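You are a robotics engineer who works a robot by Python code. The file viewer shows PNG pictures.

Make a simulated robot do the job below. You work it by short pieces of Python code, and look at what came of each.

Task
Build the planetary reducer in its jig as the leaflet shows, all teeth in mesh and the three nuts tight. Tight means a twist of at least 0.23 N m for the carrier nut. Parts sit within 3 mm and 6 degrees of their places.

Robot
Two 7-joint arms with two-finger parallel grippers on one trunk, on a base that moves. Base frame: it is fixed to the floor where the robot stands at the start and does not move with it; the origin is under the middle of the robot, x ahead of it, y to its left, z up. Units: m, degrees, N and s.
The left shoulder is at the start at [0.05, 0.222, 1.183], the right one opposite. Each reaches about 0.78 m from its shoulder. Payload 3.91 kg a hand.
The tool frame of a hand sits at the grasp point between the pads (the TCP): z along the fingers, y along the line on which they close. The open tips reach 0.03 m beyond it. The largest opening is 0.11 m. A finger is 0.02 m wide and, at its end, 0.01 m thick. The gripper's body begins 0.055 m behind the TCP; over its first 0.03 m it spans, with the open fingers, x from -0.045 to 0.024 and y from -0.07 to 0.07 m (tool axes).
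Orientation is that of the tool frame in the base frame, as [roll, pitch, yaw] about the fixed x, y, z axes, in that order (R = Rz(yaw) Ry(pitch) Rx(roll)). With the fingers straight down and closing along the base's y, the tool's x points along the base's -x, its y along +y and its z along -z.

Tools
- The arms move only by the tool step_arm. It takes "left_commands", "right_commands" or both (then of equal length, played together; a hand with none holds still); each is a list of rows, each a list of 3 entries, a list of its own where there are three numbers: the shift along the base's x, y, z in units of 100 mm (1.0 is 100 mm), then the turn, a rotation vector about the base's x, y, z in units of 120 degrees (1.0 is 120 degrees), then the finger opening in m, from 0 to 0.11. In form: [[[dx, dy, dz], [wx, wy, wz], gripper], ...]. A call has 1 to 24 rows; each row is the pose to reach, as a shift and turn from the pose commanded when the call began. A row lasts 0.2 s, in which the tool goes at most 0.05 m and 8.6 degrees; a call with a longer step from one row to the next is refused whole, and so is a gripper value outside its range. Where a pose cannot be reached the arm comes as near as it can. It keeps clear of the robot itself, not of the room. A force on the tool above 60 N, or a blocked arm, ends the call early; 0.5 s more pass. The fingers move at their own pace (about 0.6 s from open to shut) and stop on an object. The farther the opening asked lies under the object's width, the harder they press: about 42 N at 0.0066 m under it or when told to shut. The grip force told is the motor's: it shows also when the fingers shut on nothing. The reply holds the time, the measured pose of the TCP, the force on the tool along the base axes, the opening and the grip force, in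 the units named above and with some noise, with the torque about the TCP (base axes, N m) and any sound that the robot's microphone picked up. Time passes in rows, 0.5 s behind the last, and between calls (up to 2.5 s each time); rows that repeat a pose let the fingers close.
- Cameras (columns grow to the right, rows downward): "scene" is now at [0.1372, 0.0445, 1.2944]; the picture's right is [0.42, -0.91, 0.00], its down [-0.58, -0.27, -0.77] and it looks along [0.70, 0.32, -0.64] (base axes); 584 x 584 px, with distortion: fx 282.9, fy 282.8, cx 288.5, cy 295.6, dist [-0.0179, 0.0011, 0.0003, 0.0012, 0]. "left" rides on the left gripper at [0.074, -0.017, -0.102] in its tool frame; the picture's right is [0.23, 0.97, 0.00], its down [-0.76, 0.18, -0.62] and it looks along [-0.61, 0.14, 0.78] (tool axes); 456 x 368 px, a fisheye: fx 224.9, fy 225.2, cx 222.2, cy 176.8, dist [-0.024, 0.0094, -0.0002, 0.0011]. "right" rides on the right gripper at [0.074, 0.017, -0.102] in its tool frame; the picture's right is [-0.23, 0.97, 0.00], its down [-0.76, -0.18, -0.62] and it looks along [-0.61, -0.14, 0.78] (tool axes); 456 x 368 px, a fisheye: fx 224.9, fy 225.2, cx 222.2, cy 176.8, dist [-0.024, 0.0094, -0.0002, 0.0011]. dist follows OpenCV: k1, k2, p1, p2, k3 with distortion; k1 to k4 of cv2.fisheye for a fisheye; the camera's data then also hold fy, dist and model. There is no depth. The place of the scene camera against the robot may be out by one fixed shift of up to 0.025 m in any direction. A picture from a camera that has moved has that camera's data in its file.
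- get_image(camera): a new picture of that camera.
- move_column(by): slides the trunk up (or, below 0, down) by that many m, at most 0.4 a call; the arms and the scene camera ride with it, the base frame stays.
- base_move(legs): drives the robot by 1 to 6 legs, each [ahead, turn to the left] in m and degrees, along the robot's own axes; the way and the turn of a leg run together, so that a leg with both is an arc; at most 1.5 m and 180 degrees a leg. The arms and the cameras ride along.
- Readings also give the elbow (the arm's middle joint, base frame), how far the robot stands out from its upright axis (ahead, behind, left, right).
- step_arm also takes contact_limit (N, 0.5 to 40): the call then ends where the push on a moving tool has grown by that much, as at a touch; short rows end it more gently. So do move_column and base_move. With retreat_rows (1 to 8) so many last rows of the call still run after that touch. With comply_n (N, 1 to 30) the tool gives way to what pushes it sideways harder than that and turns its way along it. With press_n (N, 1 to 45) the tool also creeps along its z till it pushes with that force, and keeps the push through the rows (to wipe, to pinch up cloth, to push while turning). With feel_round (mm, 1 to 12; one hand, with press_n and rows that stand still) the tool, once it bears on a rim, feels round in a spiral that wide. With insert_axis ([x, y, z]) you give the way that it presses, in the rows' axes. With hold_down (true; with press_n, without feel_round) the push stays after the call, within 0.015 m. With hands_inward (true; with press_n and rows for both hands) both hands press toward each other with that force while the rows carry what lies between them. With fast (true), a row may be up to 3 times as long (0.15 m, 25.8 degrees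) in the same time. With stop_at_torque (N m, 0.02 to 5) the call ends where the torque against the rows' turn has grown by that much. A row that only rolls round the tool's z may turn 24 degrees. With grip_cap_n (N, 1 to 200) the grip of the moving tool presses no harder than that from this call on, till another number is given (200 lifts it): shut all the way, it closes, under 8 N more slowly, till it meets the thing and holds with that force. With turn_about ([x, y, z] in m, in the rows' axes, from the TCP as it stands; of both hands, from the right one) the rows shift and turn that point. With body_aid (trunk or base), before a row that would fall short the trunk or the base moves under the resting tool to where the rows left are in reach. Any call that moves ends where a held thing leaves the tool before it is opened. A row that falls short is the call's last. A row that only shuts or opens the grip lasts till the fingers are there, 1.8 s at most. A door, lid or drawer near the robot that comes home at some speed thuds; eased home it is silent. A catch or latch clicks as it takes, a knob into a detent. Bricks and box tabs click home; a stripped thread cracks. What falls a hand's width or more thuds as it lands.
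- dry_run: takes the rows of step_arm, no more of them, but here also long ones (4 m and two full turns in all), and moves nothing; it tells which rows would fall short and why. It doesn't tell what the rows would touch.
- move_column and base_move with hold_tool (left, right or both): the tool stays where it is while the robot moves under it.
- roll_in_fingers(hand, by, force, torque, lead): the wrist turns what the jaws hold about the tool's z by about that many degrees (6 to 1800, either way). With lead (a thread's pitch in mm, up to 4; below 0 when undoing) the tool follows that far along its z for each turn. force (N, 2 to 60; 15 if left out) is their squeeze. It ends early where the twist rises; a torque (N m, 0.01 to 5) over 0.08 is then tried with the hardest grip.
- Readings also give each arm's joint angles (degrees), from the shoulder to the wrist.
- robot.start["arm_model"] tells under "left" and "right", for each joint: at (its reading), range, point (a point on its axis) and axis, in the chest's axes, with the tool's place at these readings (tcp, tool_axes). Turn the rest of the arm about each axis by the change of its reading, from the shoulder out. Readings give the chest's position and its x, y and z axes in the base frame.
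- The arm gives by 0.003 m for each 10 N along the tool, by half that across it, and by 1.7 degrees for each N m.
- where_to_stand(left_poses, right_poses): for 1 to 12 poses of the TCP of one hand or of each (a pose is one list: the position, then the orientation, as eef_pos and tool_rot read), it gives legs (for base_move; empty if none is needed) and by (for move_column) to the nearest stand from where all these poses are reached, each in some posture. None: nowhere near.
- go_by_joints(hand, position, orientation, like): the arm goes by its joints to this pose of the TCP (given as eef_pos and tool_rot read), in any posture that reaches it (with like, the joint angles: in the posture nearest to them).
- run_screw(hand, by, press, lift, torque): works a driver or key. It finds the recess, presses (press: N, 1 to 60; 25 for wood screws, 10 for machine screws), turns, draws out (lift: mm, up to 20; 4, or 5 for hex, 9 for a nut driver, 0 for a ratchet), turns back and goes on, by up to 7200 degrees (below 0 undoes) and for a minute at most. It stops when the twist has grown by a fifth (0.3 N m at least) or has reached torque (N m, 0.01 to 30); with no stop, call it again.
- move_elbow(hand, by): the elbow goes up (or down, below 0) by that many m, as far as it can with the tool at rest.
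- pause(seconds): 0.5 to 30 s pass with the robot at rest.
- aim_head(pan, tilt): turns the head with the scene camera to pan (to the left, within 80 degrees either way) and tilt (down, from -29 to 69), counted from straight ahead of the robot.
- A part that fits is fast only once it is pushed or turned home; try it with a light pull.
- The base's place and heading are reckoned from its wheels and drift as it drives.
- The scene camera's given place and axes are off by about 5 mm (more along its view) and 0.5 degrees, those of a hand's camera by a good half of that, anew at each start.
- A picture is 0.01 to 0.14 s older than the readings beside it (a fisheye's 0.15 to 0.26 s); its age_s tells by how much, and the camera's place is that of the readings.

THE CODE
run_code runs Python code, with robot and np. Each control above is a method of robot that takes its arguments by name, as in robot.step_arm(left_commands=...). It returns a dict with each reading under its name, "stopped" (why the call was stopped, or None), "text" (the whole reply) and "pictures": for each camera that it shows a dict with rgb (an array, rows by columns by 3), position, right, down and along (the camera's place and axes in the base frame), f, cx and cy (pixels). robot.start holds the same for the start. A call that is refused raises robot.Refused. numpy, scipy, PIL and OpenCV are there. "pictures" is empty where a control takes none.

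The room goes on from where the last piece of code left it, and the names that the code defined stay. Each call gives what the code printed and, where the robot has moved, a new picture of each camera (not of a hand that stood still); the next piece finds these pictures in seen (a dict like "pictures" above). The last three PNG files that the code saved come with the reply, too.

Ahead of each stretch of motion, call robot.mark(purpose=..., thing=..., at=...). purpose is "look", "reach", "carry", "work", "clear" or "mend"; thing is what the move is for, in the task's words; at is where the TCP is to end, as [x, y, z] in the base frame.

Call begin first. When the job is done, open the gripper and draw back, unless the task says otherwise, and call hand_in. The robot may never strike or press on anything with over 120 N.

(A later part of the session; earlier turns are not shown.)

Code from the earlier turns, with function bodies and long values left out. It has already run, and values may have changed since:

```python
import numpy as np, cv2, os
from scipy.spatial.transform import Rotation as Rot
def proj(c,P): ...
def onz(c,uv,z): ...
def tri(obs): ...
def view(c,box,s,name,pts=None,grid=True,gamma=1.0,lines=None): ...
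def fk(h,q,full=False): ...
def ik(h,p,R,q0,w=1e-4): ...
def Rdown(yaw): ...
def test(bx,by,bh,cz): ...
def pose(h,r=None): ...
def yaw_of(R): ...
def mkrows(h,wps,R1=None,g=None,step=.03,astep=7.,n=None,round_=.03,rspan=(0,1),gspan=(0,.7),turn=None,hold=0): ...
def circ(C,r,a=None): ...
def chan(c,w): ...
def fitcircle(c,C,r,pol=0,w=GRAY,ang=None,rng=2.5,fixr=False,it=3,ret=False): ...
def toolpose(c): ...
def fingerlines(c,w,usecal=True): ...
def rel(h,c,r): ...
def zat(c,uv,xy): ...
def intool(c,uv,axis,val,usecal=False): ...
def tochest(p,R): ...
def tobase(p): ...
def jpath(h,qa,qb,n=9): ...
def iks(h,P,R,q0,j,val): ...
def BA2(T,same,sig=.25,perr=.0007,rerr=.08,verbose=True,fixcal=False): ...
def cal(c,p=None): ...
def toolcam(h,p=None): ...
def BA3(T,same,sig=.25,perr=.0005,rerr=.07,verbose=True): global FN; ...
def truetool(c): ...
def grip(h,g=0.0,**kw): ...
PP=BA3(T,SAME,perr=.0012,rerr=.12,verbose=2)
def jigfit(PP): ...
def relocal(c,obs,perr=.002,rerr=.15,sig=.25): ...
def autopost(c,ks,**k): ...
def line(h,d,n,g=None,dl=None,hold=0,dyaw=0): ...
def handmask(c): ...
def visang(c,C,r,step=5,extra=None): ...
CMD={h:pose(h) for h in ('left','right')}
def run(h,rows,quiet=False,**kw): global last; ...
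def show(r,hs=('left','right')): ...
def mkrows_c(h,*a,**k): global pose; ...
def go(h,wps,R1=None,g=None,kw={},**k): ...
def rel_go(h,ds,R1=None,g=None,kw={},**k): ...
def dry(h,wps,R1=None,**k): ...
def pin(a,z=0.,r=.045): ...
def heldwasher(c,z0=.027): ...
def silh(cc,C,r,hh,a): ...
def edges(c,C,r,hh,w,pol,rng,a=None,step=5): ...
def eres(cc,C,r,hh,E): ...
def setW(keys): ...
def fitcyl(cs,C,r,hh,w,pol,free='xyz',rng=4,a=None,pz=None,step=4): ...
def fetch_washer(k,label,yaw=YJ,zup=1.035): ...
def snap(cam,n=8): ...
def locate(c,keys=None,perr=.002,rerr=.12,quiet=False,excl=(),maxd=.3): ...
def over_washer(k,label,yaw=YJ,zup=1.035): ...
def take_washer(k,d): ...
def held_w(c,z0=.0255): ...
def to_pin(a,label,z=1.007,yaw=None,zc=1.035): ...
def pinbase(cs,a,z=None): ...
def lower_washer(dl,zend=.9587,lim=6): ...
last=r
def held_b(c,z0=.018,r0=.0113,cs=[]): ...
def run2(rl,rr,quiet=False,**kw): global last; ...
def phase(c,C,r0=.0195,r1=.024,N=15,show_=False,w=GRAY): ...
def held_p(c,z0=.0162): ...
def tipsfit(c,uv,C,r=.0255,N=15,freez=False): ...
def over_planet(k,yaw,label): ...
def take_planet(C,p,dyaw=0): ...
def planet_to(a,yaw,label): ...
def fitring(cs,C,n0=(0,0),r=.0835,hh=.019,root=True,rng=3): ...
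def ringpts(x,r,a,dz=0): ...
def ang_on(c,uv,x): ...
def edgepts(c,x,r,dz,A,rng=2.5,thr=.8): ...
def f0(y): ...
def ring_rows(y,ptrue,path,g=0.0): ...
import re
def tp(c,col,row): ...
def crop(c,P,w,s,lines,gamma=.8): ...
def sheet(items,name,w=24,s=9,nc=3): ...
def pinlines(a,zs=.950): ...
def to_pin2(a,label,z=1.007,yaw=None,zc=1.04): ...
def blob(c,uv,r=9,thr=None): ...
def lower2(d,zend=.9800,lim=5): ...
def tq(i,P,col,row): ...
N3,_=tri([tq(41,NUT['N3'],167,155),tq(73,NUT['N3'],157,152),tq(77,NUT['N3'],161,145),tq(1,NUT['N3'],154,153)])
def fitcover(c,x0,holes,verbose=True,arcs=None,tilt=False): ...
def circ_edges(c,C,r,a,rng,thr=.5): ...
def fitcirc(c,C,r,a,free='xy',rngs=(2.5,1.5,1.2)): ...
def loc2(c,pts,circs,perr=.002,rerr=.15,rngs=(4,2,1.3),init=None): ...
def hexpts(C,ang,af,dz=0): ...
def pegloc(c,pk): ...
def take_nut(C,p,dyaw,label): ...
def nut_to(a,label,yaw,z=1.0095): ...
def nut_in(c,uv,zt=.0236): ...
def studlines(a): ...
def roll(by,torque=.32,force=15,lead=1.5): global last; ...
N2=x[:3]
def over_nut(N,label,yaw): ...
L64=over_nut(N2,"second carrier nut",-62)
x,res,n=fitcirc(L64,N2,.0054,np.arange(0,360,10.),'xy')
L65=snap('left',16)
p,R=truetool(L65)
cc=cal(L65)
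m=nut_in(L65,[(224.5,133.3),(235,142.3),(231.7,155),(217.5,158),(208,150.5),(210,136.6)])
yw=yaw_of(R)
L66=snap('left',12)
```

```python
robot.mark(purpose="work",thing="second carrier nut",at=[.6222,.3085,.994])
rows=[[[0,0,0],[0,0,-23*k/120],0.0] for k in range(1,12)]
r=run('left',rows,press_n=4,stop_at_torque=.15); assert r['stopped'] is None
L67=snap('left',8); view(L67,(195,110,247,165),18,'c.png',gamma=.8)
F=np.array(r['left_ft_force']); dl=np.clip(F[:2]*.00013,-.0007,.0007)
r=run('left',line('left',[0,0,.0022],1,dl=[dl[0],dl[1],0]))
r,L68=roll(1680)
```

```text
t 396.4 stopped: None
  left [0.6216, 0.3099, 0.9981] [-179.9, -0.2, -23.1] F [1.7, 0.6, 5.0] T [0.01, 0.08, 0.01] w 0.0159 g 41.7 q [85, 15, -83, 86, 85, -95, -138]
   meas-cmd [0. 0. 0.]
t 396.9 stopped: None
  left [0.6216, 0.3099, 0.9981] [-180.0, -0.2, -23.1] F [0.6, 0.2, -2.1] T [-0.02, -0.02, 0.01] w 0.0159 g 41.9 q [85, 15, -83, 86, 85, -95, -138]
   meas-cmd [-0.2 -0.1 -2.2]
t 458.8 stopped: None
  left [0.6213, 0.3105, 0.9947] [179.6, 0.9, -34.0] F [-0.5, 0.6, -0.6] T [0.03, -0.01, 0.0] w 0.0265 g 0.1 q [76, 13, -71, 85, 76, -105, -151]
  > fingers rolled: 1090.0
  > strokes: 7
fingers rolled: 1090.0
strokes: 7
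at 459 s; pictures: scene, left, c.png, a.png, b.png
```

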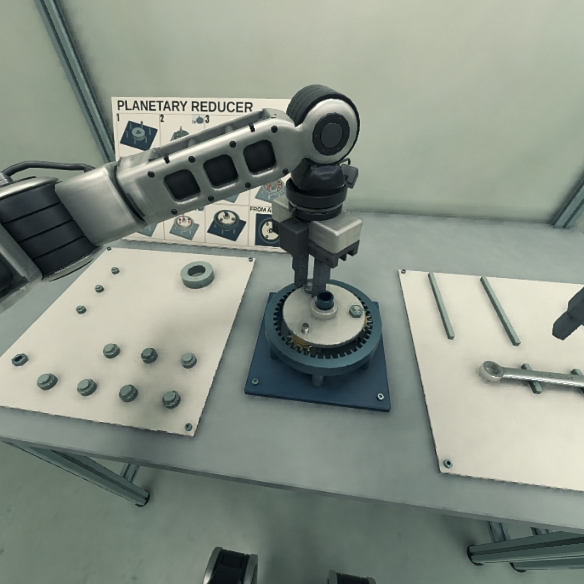

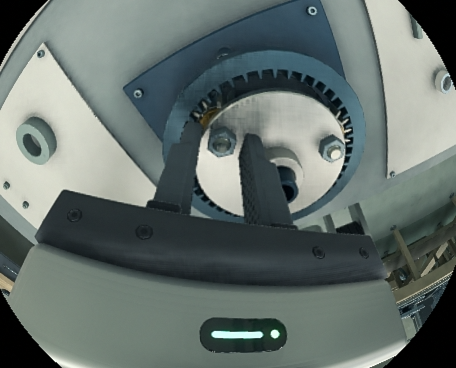

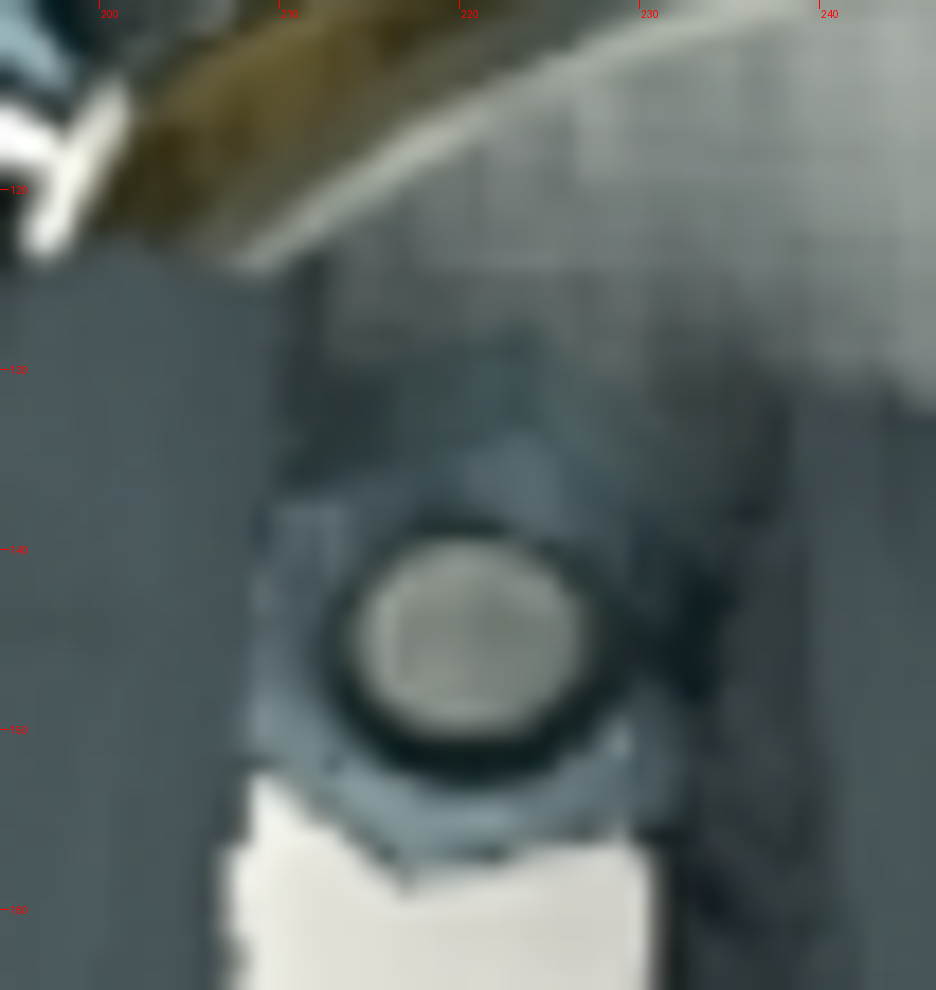

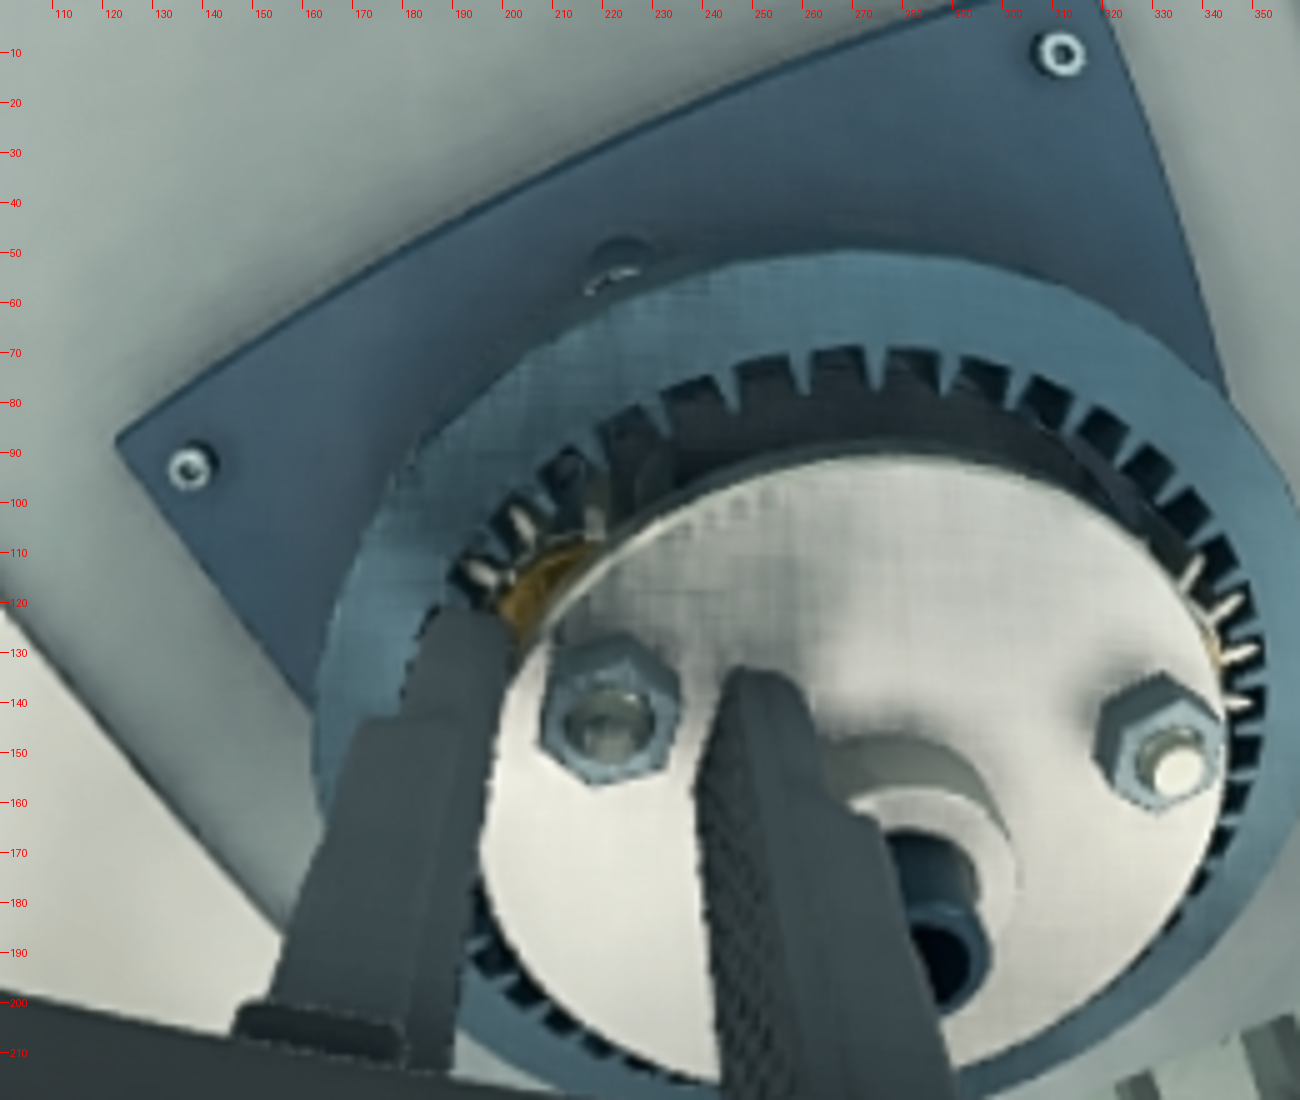

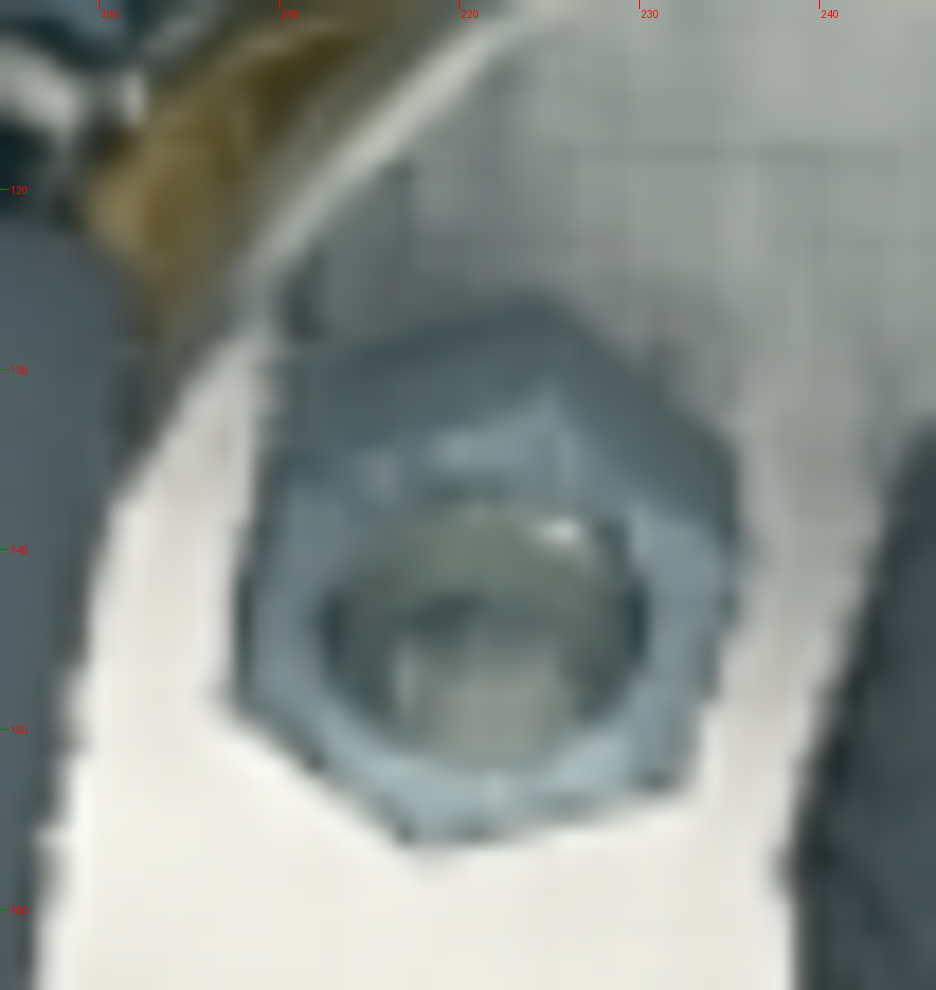

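```python
r,L69=roll(720)
```

```text
t 488.6 stopped: it turns too hard, or the strokes slip, at about 0.25 N m
  left [0.6233, 0.3093, 0.9928] [-179.7, 1.0, 5.1] F [-0.7, 0.0, -0.1] T [-0.02, -0.01, 0.01] w 0.027 g 0.1 q [74, 12, -68, 85, 73, -107, -112]
  > fingers rolled: 140.0
  > strokes: 4
  > stopped: it turns too hard, or the strokes slip, at about 0.25 N m
fingers rolled: 140.0
strokes: 4
stopped: it turns too hard, or the strokes slip, at about 0.25 N m
at 489 s; pictures: scene, left, a.png, b.png
```

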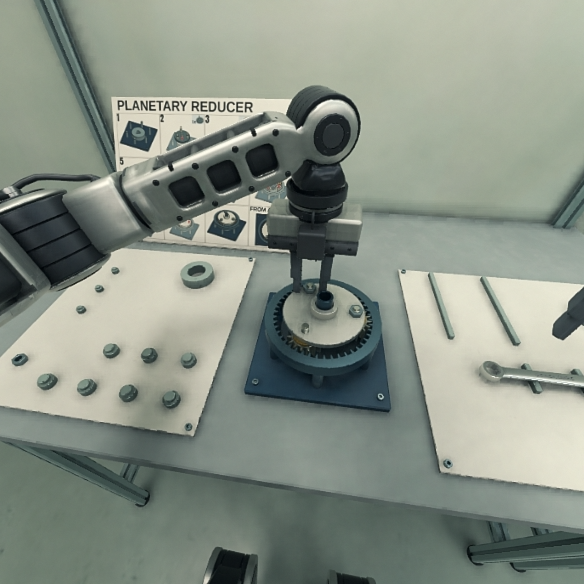

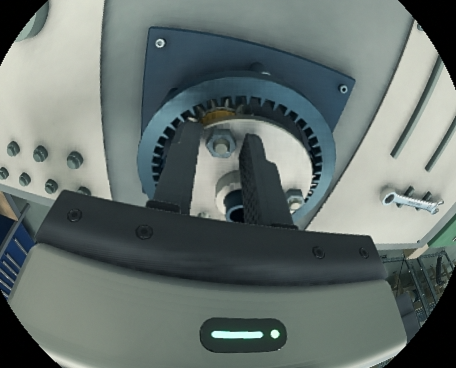

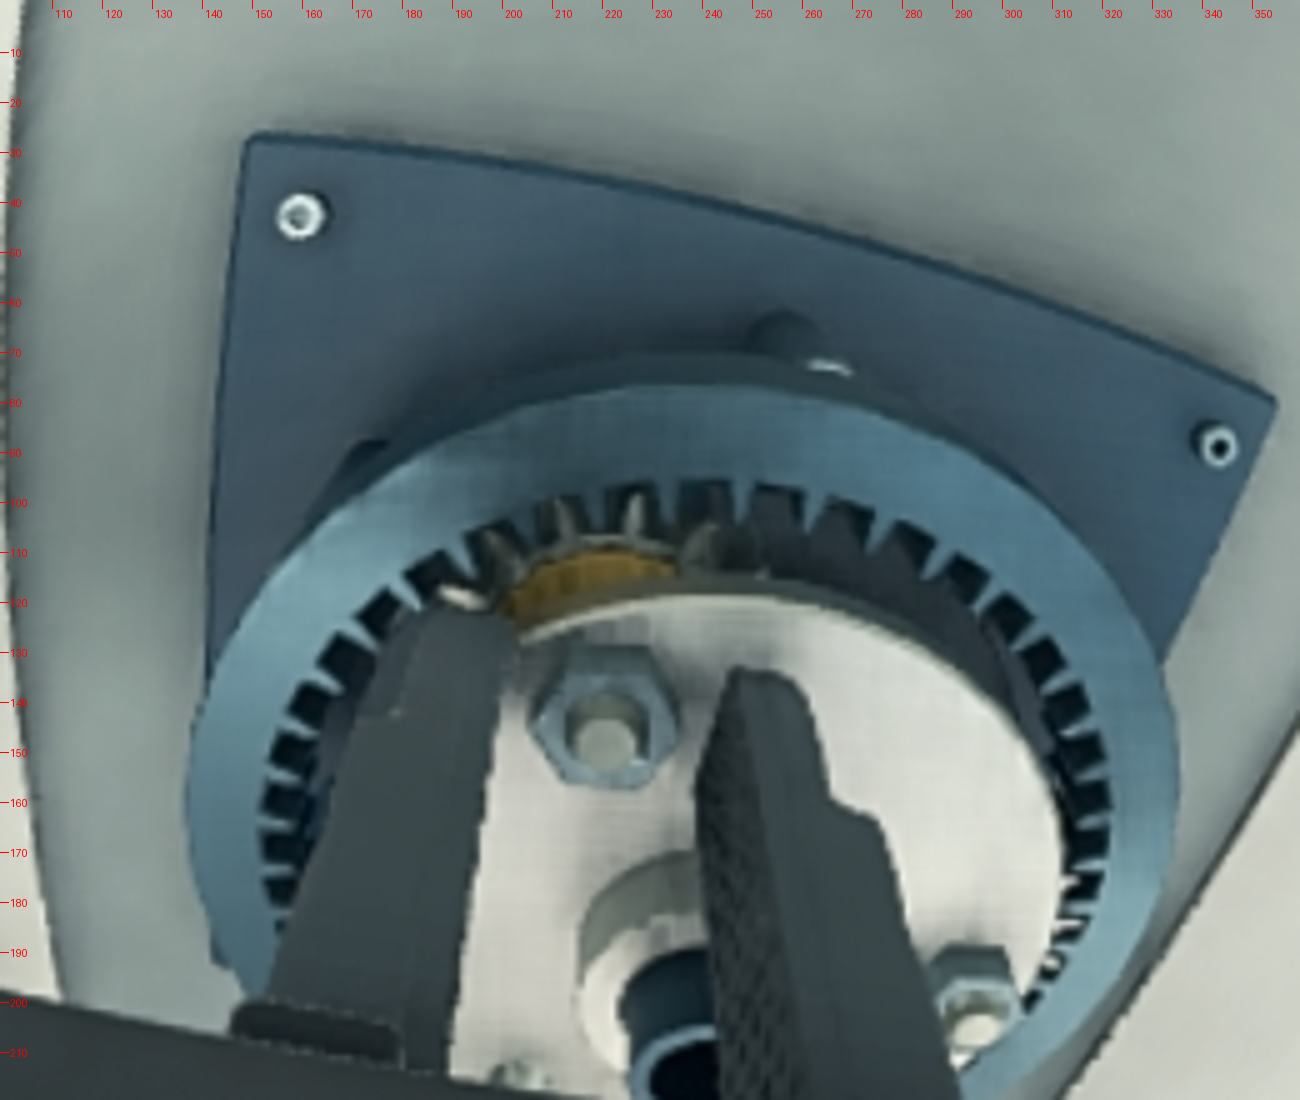

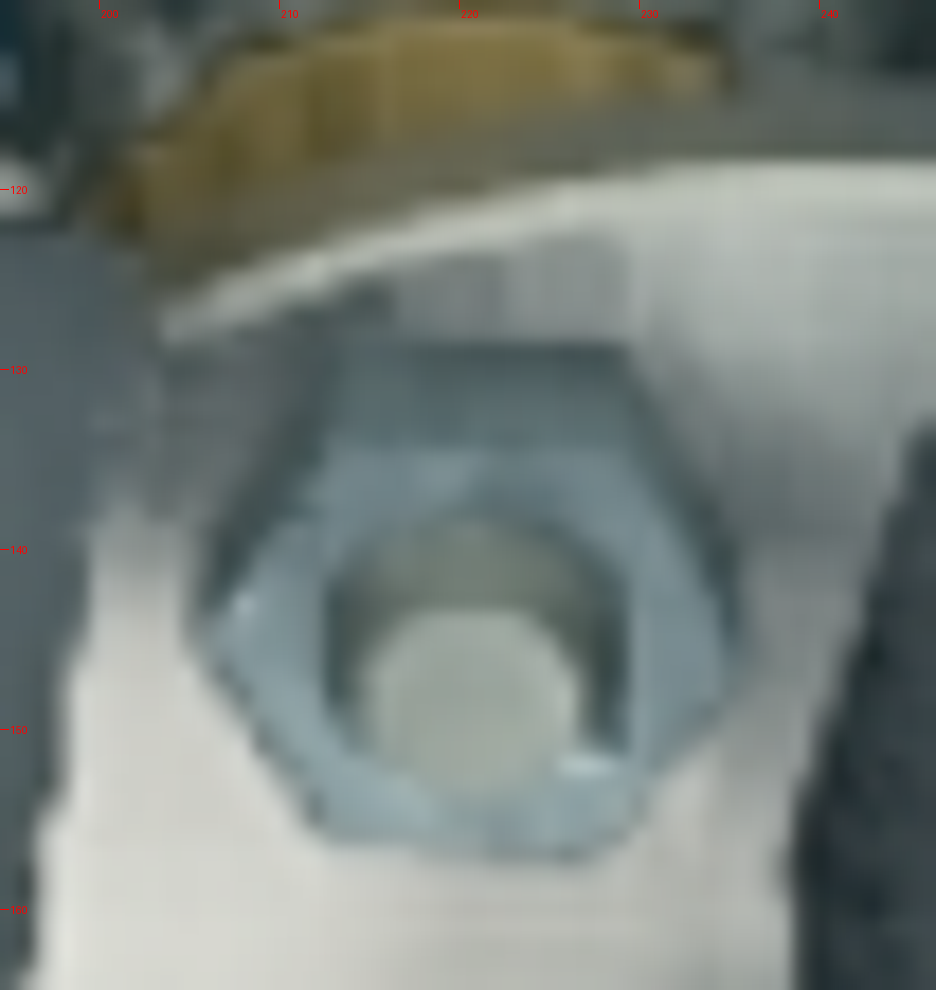

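```python
loc2(L69,[(PP['JFL'],(159.5,42.4)),(PP['JFR'],(343.3,88.7)),(pin(30,.9715),(220.7,148.5)),(pin(270,.9715),(294.7,205.3))],[])
p,R=truetool(L69); print(p,np.round(Rot.from_matrix(R).as_euler('xyz',degrees=True),2),yaw_of(R)); cc=cal(L69)
uv=[(206.3,145),(212.5,134.5),(229,134.5),(235.3,146),(228,157),(212,156)]
for z in (.968,.969,.970):
    V=onz(cc,uv,z); m=V.mean(0); print(z,(m-pin(30,z))*1000,np.round(np.linalg.norm(V-m,axis=1)*2*np.cos(np.pi/6)*1000,1),np.round((np.degrees(np.arctan2(V[:,1]-m[1],V[:,0]-m[0]))-yaw_of(R)+30)%60-30,1))
print('tool axis at tips - stud',(p+R@[0,0,.027]-pin(30,.965))*1000)
```

```text
loc2 [-0.5 -0.7 -1.3] [-0.03 -0.07 -0.01] pts [-0.5   0.11  0.08  0.15  0.7  -0.26 -0.23  0.03] edges [] 
[0.6228 0.3088 0.9916] [-179.65    1.04    5.07] -174.93082079033556
0.968 [-0.5149  0.4583  0.    ] [15.5 16.4 16.7 16.2 17.2 16.8] [-20.3 -16.  -19.6 -17.9 -17.8 -22.1]
0.969 [0.0867 0.6379 0.    ] [15.4 16.2 16.6 16.  17.1 16.6] [-20.3 -16.  -19.6 -17.9 -17.8 -22.1]
0.97 [ 0.6882  0.8176 -0.    ] [15.3 16.1 16.5 15.9 16.9 16.5] [-20.3 -16.  -19.6 -17.9 -17.8 -22.1]
tool axis at tips - stud [-0.4111  0.5699 -0.4445]
at 489 s; pictures: none, as the robot has not moved
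```

```python
yw=yaw_of(CMD['left'][1])+41
robot.mark(purpose="work",thing="second carrier nut",at=[.6227,.309,.993])
go('left',[CMD['left'][0]+[-.0001,-.0003,.0006]],Rdown(yw),g=.027,n=7)
r=grip('left',0.0); print(r['left_width'])
def tighten(lim=.33,step=2.,n=20):
    y0=yaw_of(pose('left')[1]); T0=last['left_wrist_torque'][2]
    r=run('left',[[[0,0,0],[0,0,-step*k/120],0.0] for k in range(1,n+1)],stop_at_torque=lim)
    print('turned',round((y0-yaw_of(pose('left')[1])+180)%360-180,1),'T0',T0,'T',r['left_wrist_torque'],'w',r['left_width'])
    print('\n'.join(l for l in r['text'].split('\n') if not re.match(r'(left_|right_|chest|trunk|robot x|stands|head|clock)',l)))
    c=snap('left',10); c['err']=np.zeros(6); view(c,(195,110,247,165),18,'b.png',gamma=.7); return r,c
r,L70=tighten()
```

```text
t 490.3 stopped: None
  left [0.6231, 0.309, 0.9927] [-179.8, 0.0, 46.3] F [0.3, 0.3, 0.2] T [-0.01, -0.01, 0.01] w 0.027 g 0.1 q [79, 14, -76, 86, 79, -101, -69]
   meas-cmd [-0.1  0.  -0.7]
t 490.9 stopped: None
  left [0.6228, 0.309, 0.9927] [-179.8, 0.0, 46.3] F [-0.1, 1.4, 0.0] T [0.07, 0.04, -0.06] w 0.0162 g 42.0 q [79, 14, -76, 86, 79, -101, -69]
   meas-cmd [-0.4  0.  -0.7]
0.0162
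t 493.4 stopped: stopped in row 5 (left hand): the torque grew by the amount asked; the commanded pose is now the measured one
  left [0.6222, 0.3069, 0.9937] [-179.9, 0.0, 38.1] F [0.1, -1.1, 0.2] T [0.03, 0.01, -0.1] w 0.0164 g 42.4 q [80, 14, -76, 86, 79, -100, -77]
   meas-cmd [0. 0. 0.]
turned 8.2 T0 -0.06 T [0.03, 0.01, -0.1] w 0.0164
left joints allow a turn about the tool's z of: [90.0, -250.0]
stopped in row 5 (left hand): the torque grew by the amount asked; the commanded pose is now the measured one
at 493 s; pictures: scene, left, b.png
```

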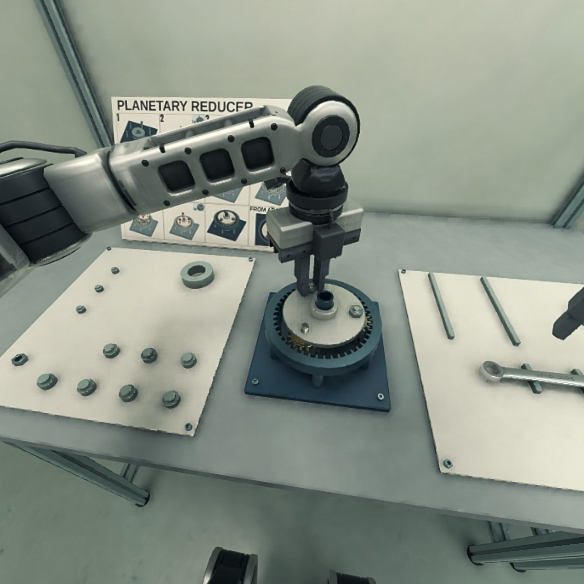

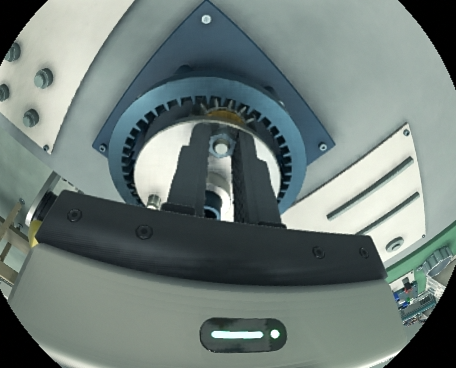

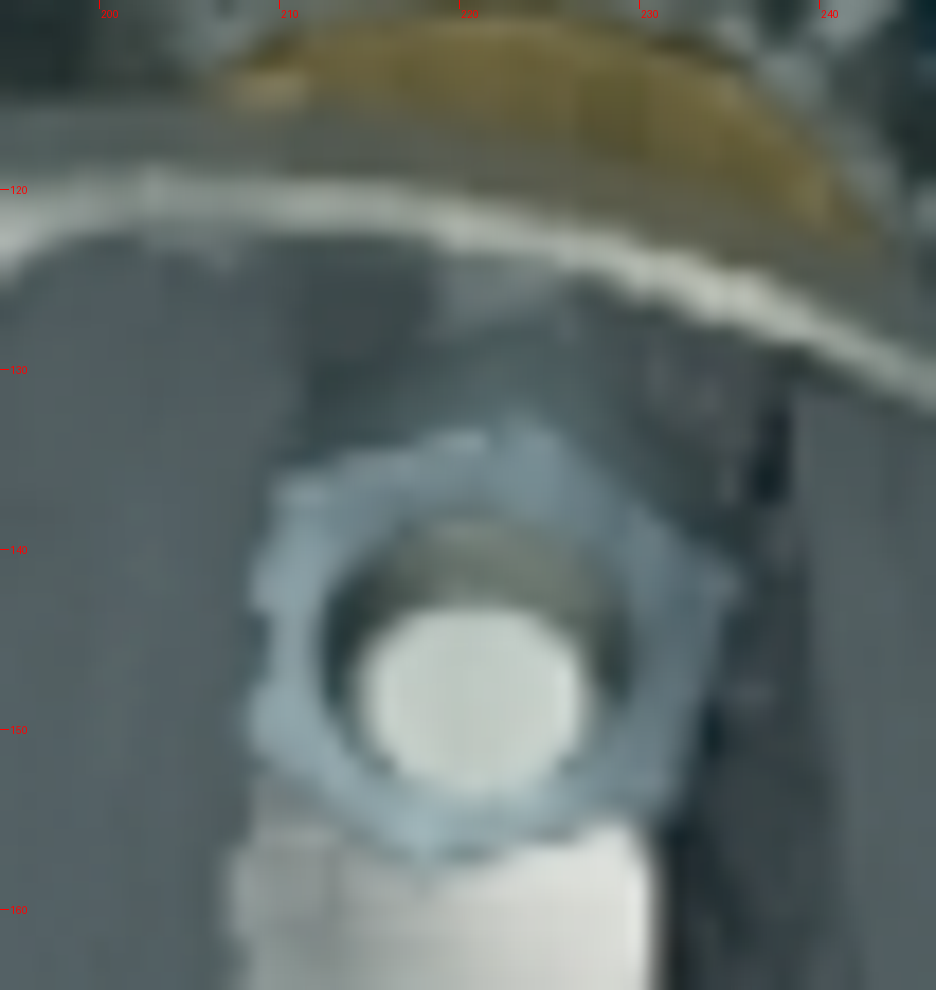

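```python
def lean(deg,n=5,hold=3,lim=None):
    y0=yaw_of(pose('left')[1])
    rows=[[[0,0,0],[0,0,-deg*k/n/120],0.0] for k in range(1,n+1)]; rows+=[rows[-1]]*hold
    r=run('left',rows,**({} if lim is None else dict(stop_at_torque=lim)))
    print('turned',round((y0-yaw_of(pose('left')[1])+180)%360-180,1),'T',r['left_wrist_torque'],'w',r['left_width'])
    print('\n'.join(l for l in r['text'].split('\n') if not re.match(r'(left_(eef|tool|width|grip|joint|elbow)|right_|chest|trunk|robot x|stands|head|clock)',l)))
    return r
r=lean(5,lim=.52)
L71=snap('left',10); view(L71,(195,110,247,165),18,'b.png',gamma=.7)
```

```text
t 496.2 stopped: None
  left [0.6224, 0.3068, 0.9937] [-179.9, 0.1, 33.6] F [-0.1, 0.1, -0.2] T [-0.15, 0.0, 0.21] w 0.0161 g 41.7 q [80, 14, -76, 86, 79, -100, -82]
   meas-cmd [ 0.2 -0.1  0. ]
turned 4.5 T [-0.15, 0.0, 0.21] w 0.0161
left_ft_force: [-0.1, 0.1, -0.2]
left_mean force: [0.22, -0.6, 0.32]
left_wrist_torque: [-0.15, 0.0, 0.21]
left joints allow a turn about the tool's z of: [90.0, -260.0]
at 496 s; pictures: scene, left, b.png
```

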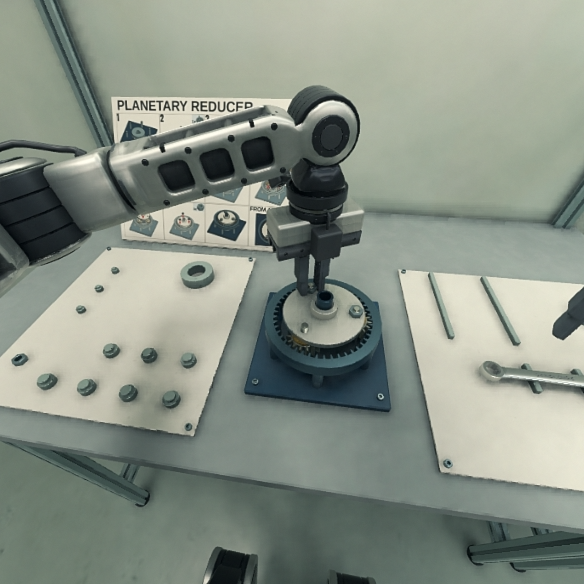

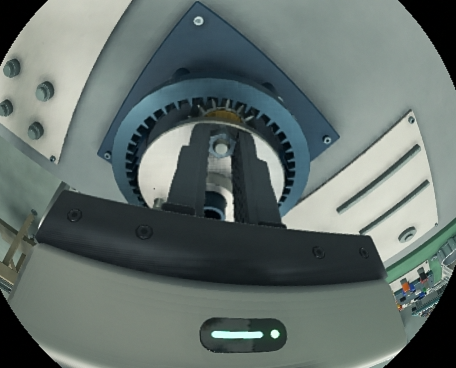

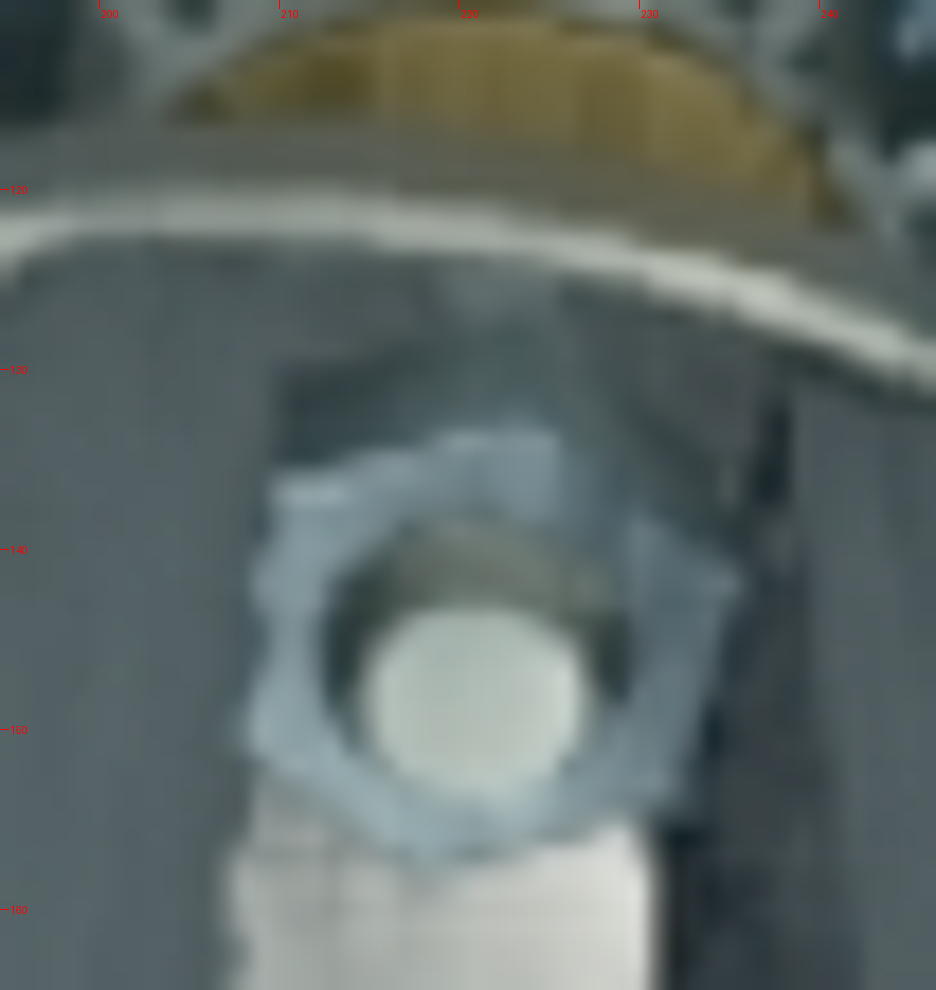

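```python
r=lean(10,n=5,hold=2,lim=.25)
L72=snap('left',10); view(L72,(195,110,247,165),18,'b.png',gamma=.7)
```

```text
t 497.3 stopped: stopped in row 3 (left hand): the torque grew by the amount asked; the commanded pose is now the measured one
  left [0.6225, 0.3068, 0.9937] [180.0, 0.1, 30.6] F [0.2, -0.7, -0.2] T [0.03, 0.01, 0.03] w 0.0161 g 42.0 q [80, 14, -76, 86, 79, -100, -85]
   meas-cmd [0. 0. 0.]
turned 3.0 T [0.03, 0.01, 0.03] w 0.0161
left_ft_force: [0.2, -0.7, -0.2]
left_wrist_torque: [0.03, 0.01, 0.03]
left joints allow a turn about the tool's z of: [80.0, -260.0]
stopped in row 3 (left hand): the torque grew by the amount asked; the commanded pose is now the measured one
at 497 s; pictures: scene, b.png
```

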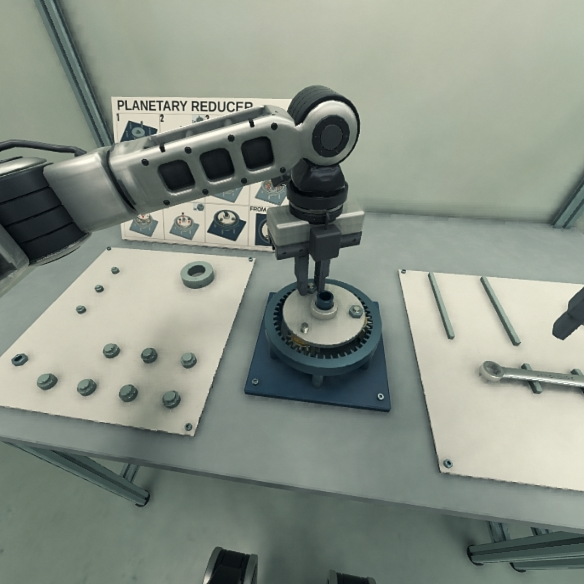

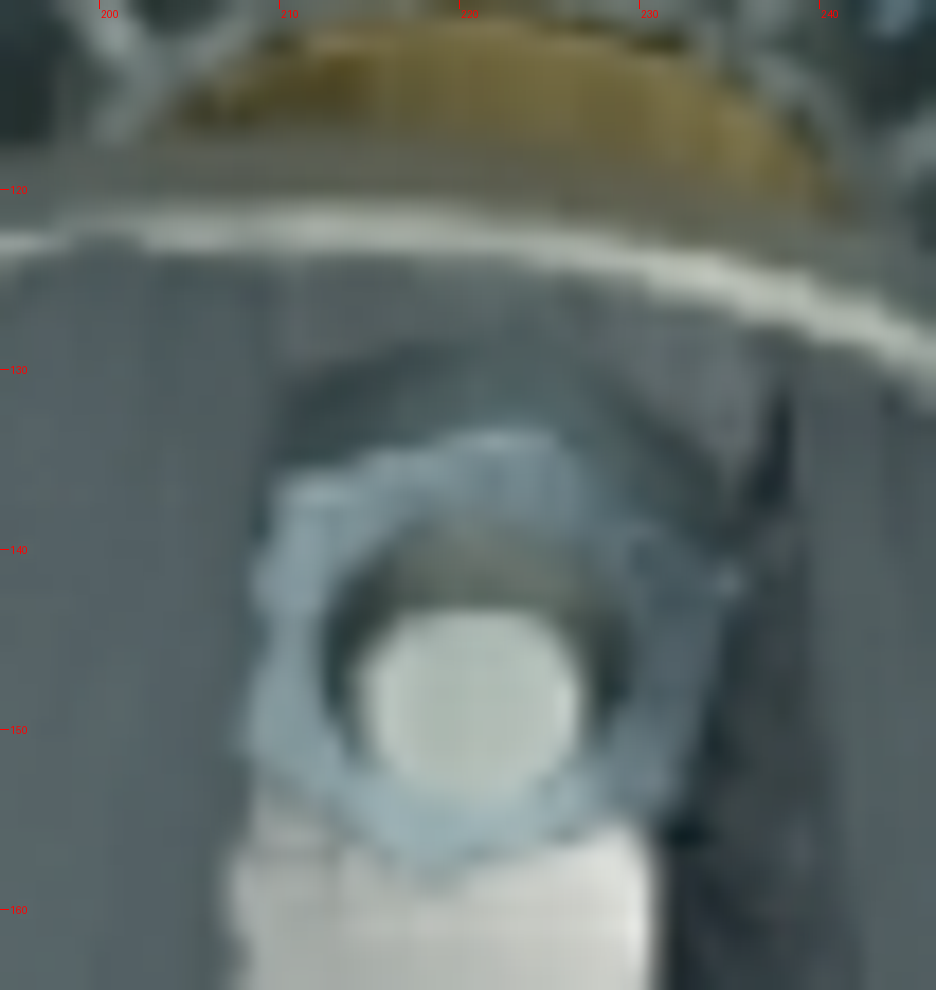

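```python
r=lean(20,n=20,hold=0,lim=.34)
L73=snap('left',10); view(L73,(195,110,247,165),18,'b.png',gamma=.7)
```

```text
t 498.1 stopped: stopped in row 3 (left hand): the torque grew by the amount asked; the commanded pose is now the measured one
  left [0.6225, 0.3068, 0.9937] [180.0, 0.1, 30.6] F [0.2, 0.3, -0.5] T [0.01, -0.02, 0.1] w 0.0161 g 41.7 q [80, 14, -76, 86, 79, -100, -85]
   meas-cmd [0. 0. 0.]
turned 0.0 T [0.01, -0.02, 0.1] w 0.0161
left_ft_force: [0.2, 0.3, -0.5]
left_wrist_torque: [0.01, -0.02, 0.1]
left joints allow a turn about the tool's z of: [80.0, -260.0]
stopped in row 3 (left hand): the torque grew by the amount asked; the commanded pose is now the measured one
at 498 s; pictures: scene, b.png
```

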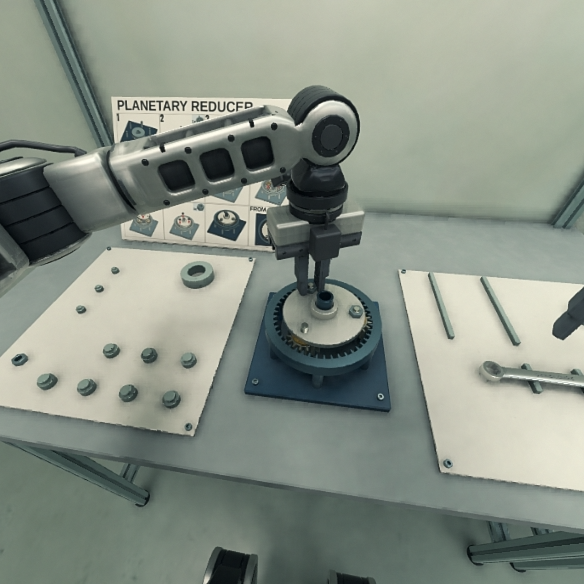

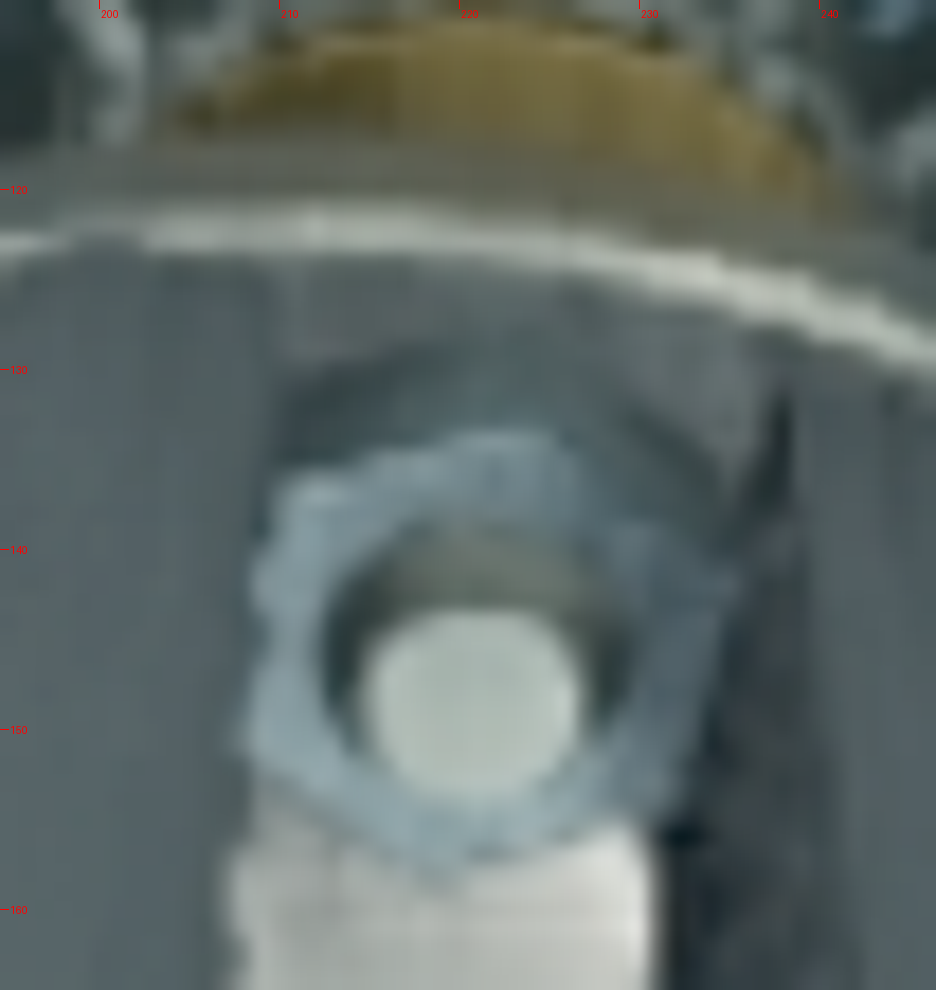

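```python
robot.mark(purpose="clear",thing="second carrier nut",at=[.6225,.307,1.05])
grip('left',.025)
L74=over_nut(N3,"third carrier nut",-62)
S57=snap('scene',16); view(S57,(262,266,382,376),9,'c.png')
```

```text
t 498.7 stopped: None
  left [0.6225, 0.3068, 0.9937] [180.0, 0.1, 30.6] F [0.6, 0.2, -0.2] T [-0.04, 0.01, -0.02] w 0.0252 g 0.1 q [80, 14, -76, 86, 79, -100, -85]
   meas-cmd [0. 0. 0.]
every row is in reach
t 503.5 stopped: None
  left [0.4396, 0.7325, 0.9403] [-179.9, -0.1, 117.8] F [-0.2, -0.6, 0.5] T [0.03, -0.03, 0.0] w 0.0321 g 0.0 q [70, 96, -82, 114, 87, -78, -50]
   meas-cmd [ 0.5  3.2 -1.7]
at 504 s; pictures: scene, left, a.png, b.png, c.png
```

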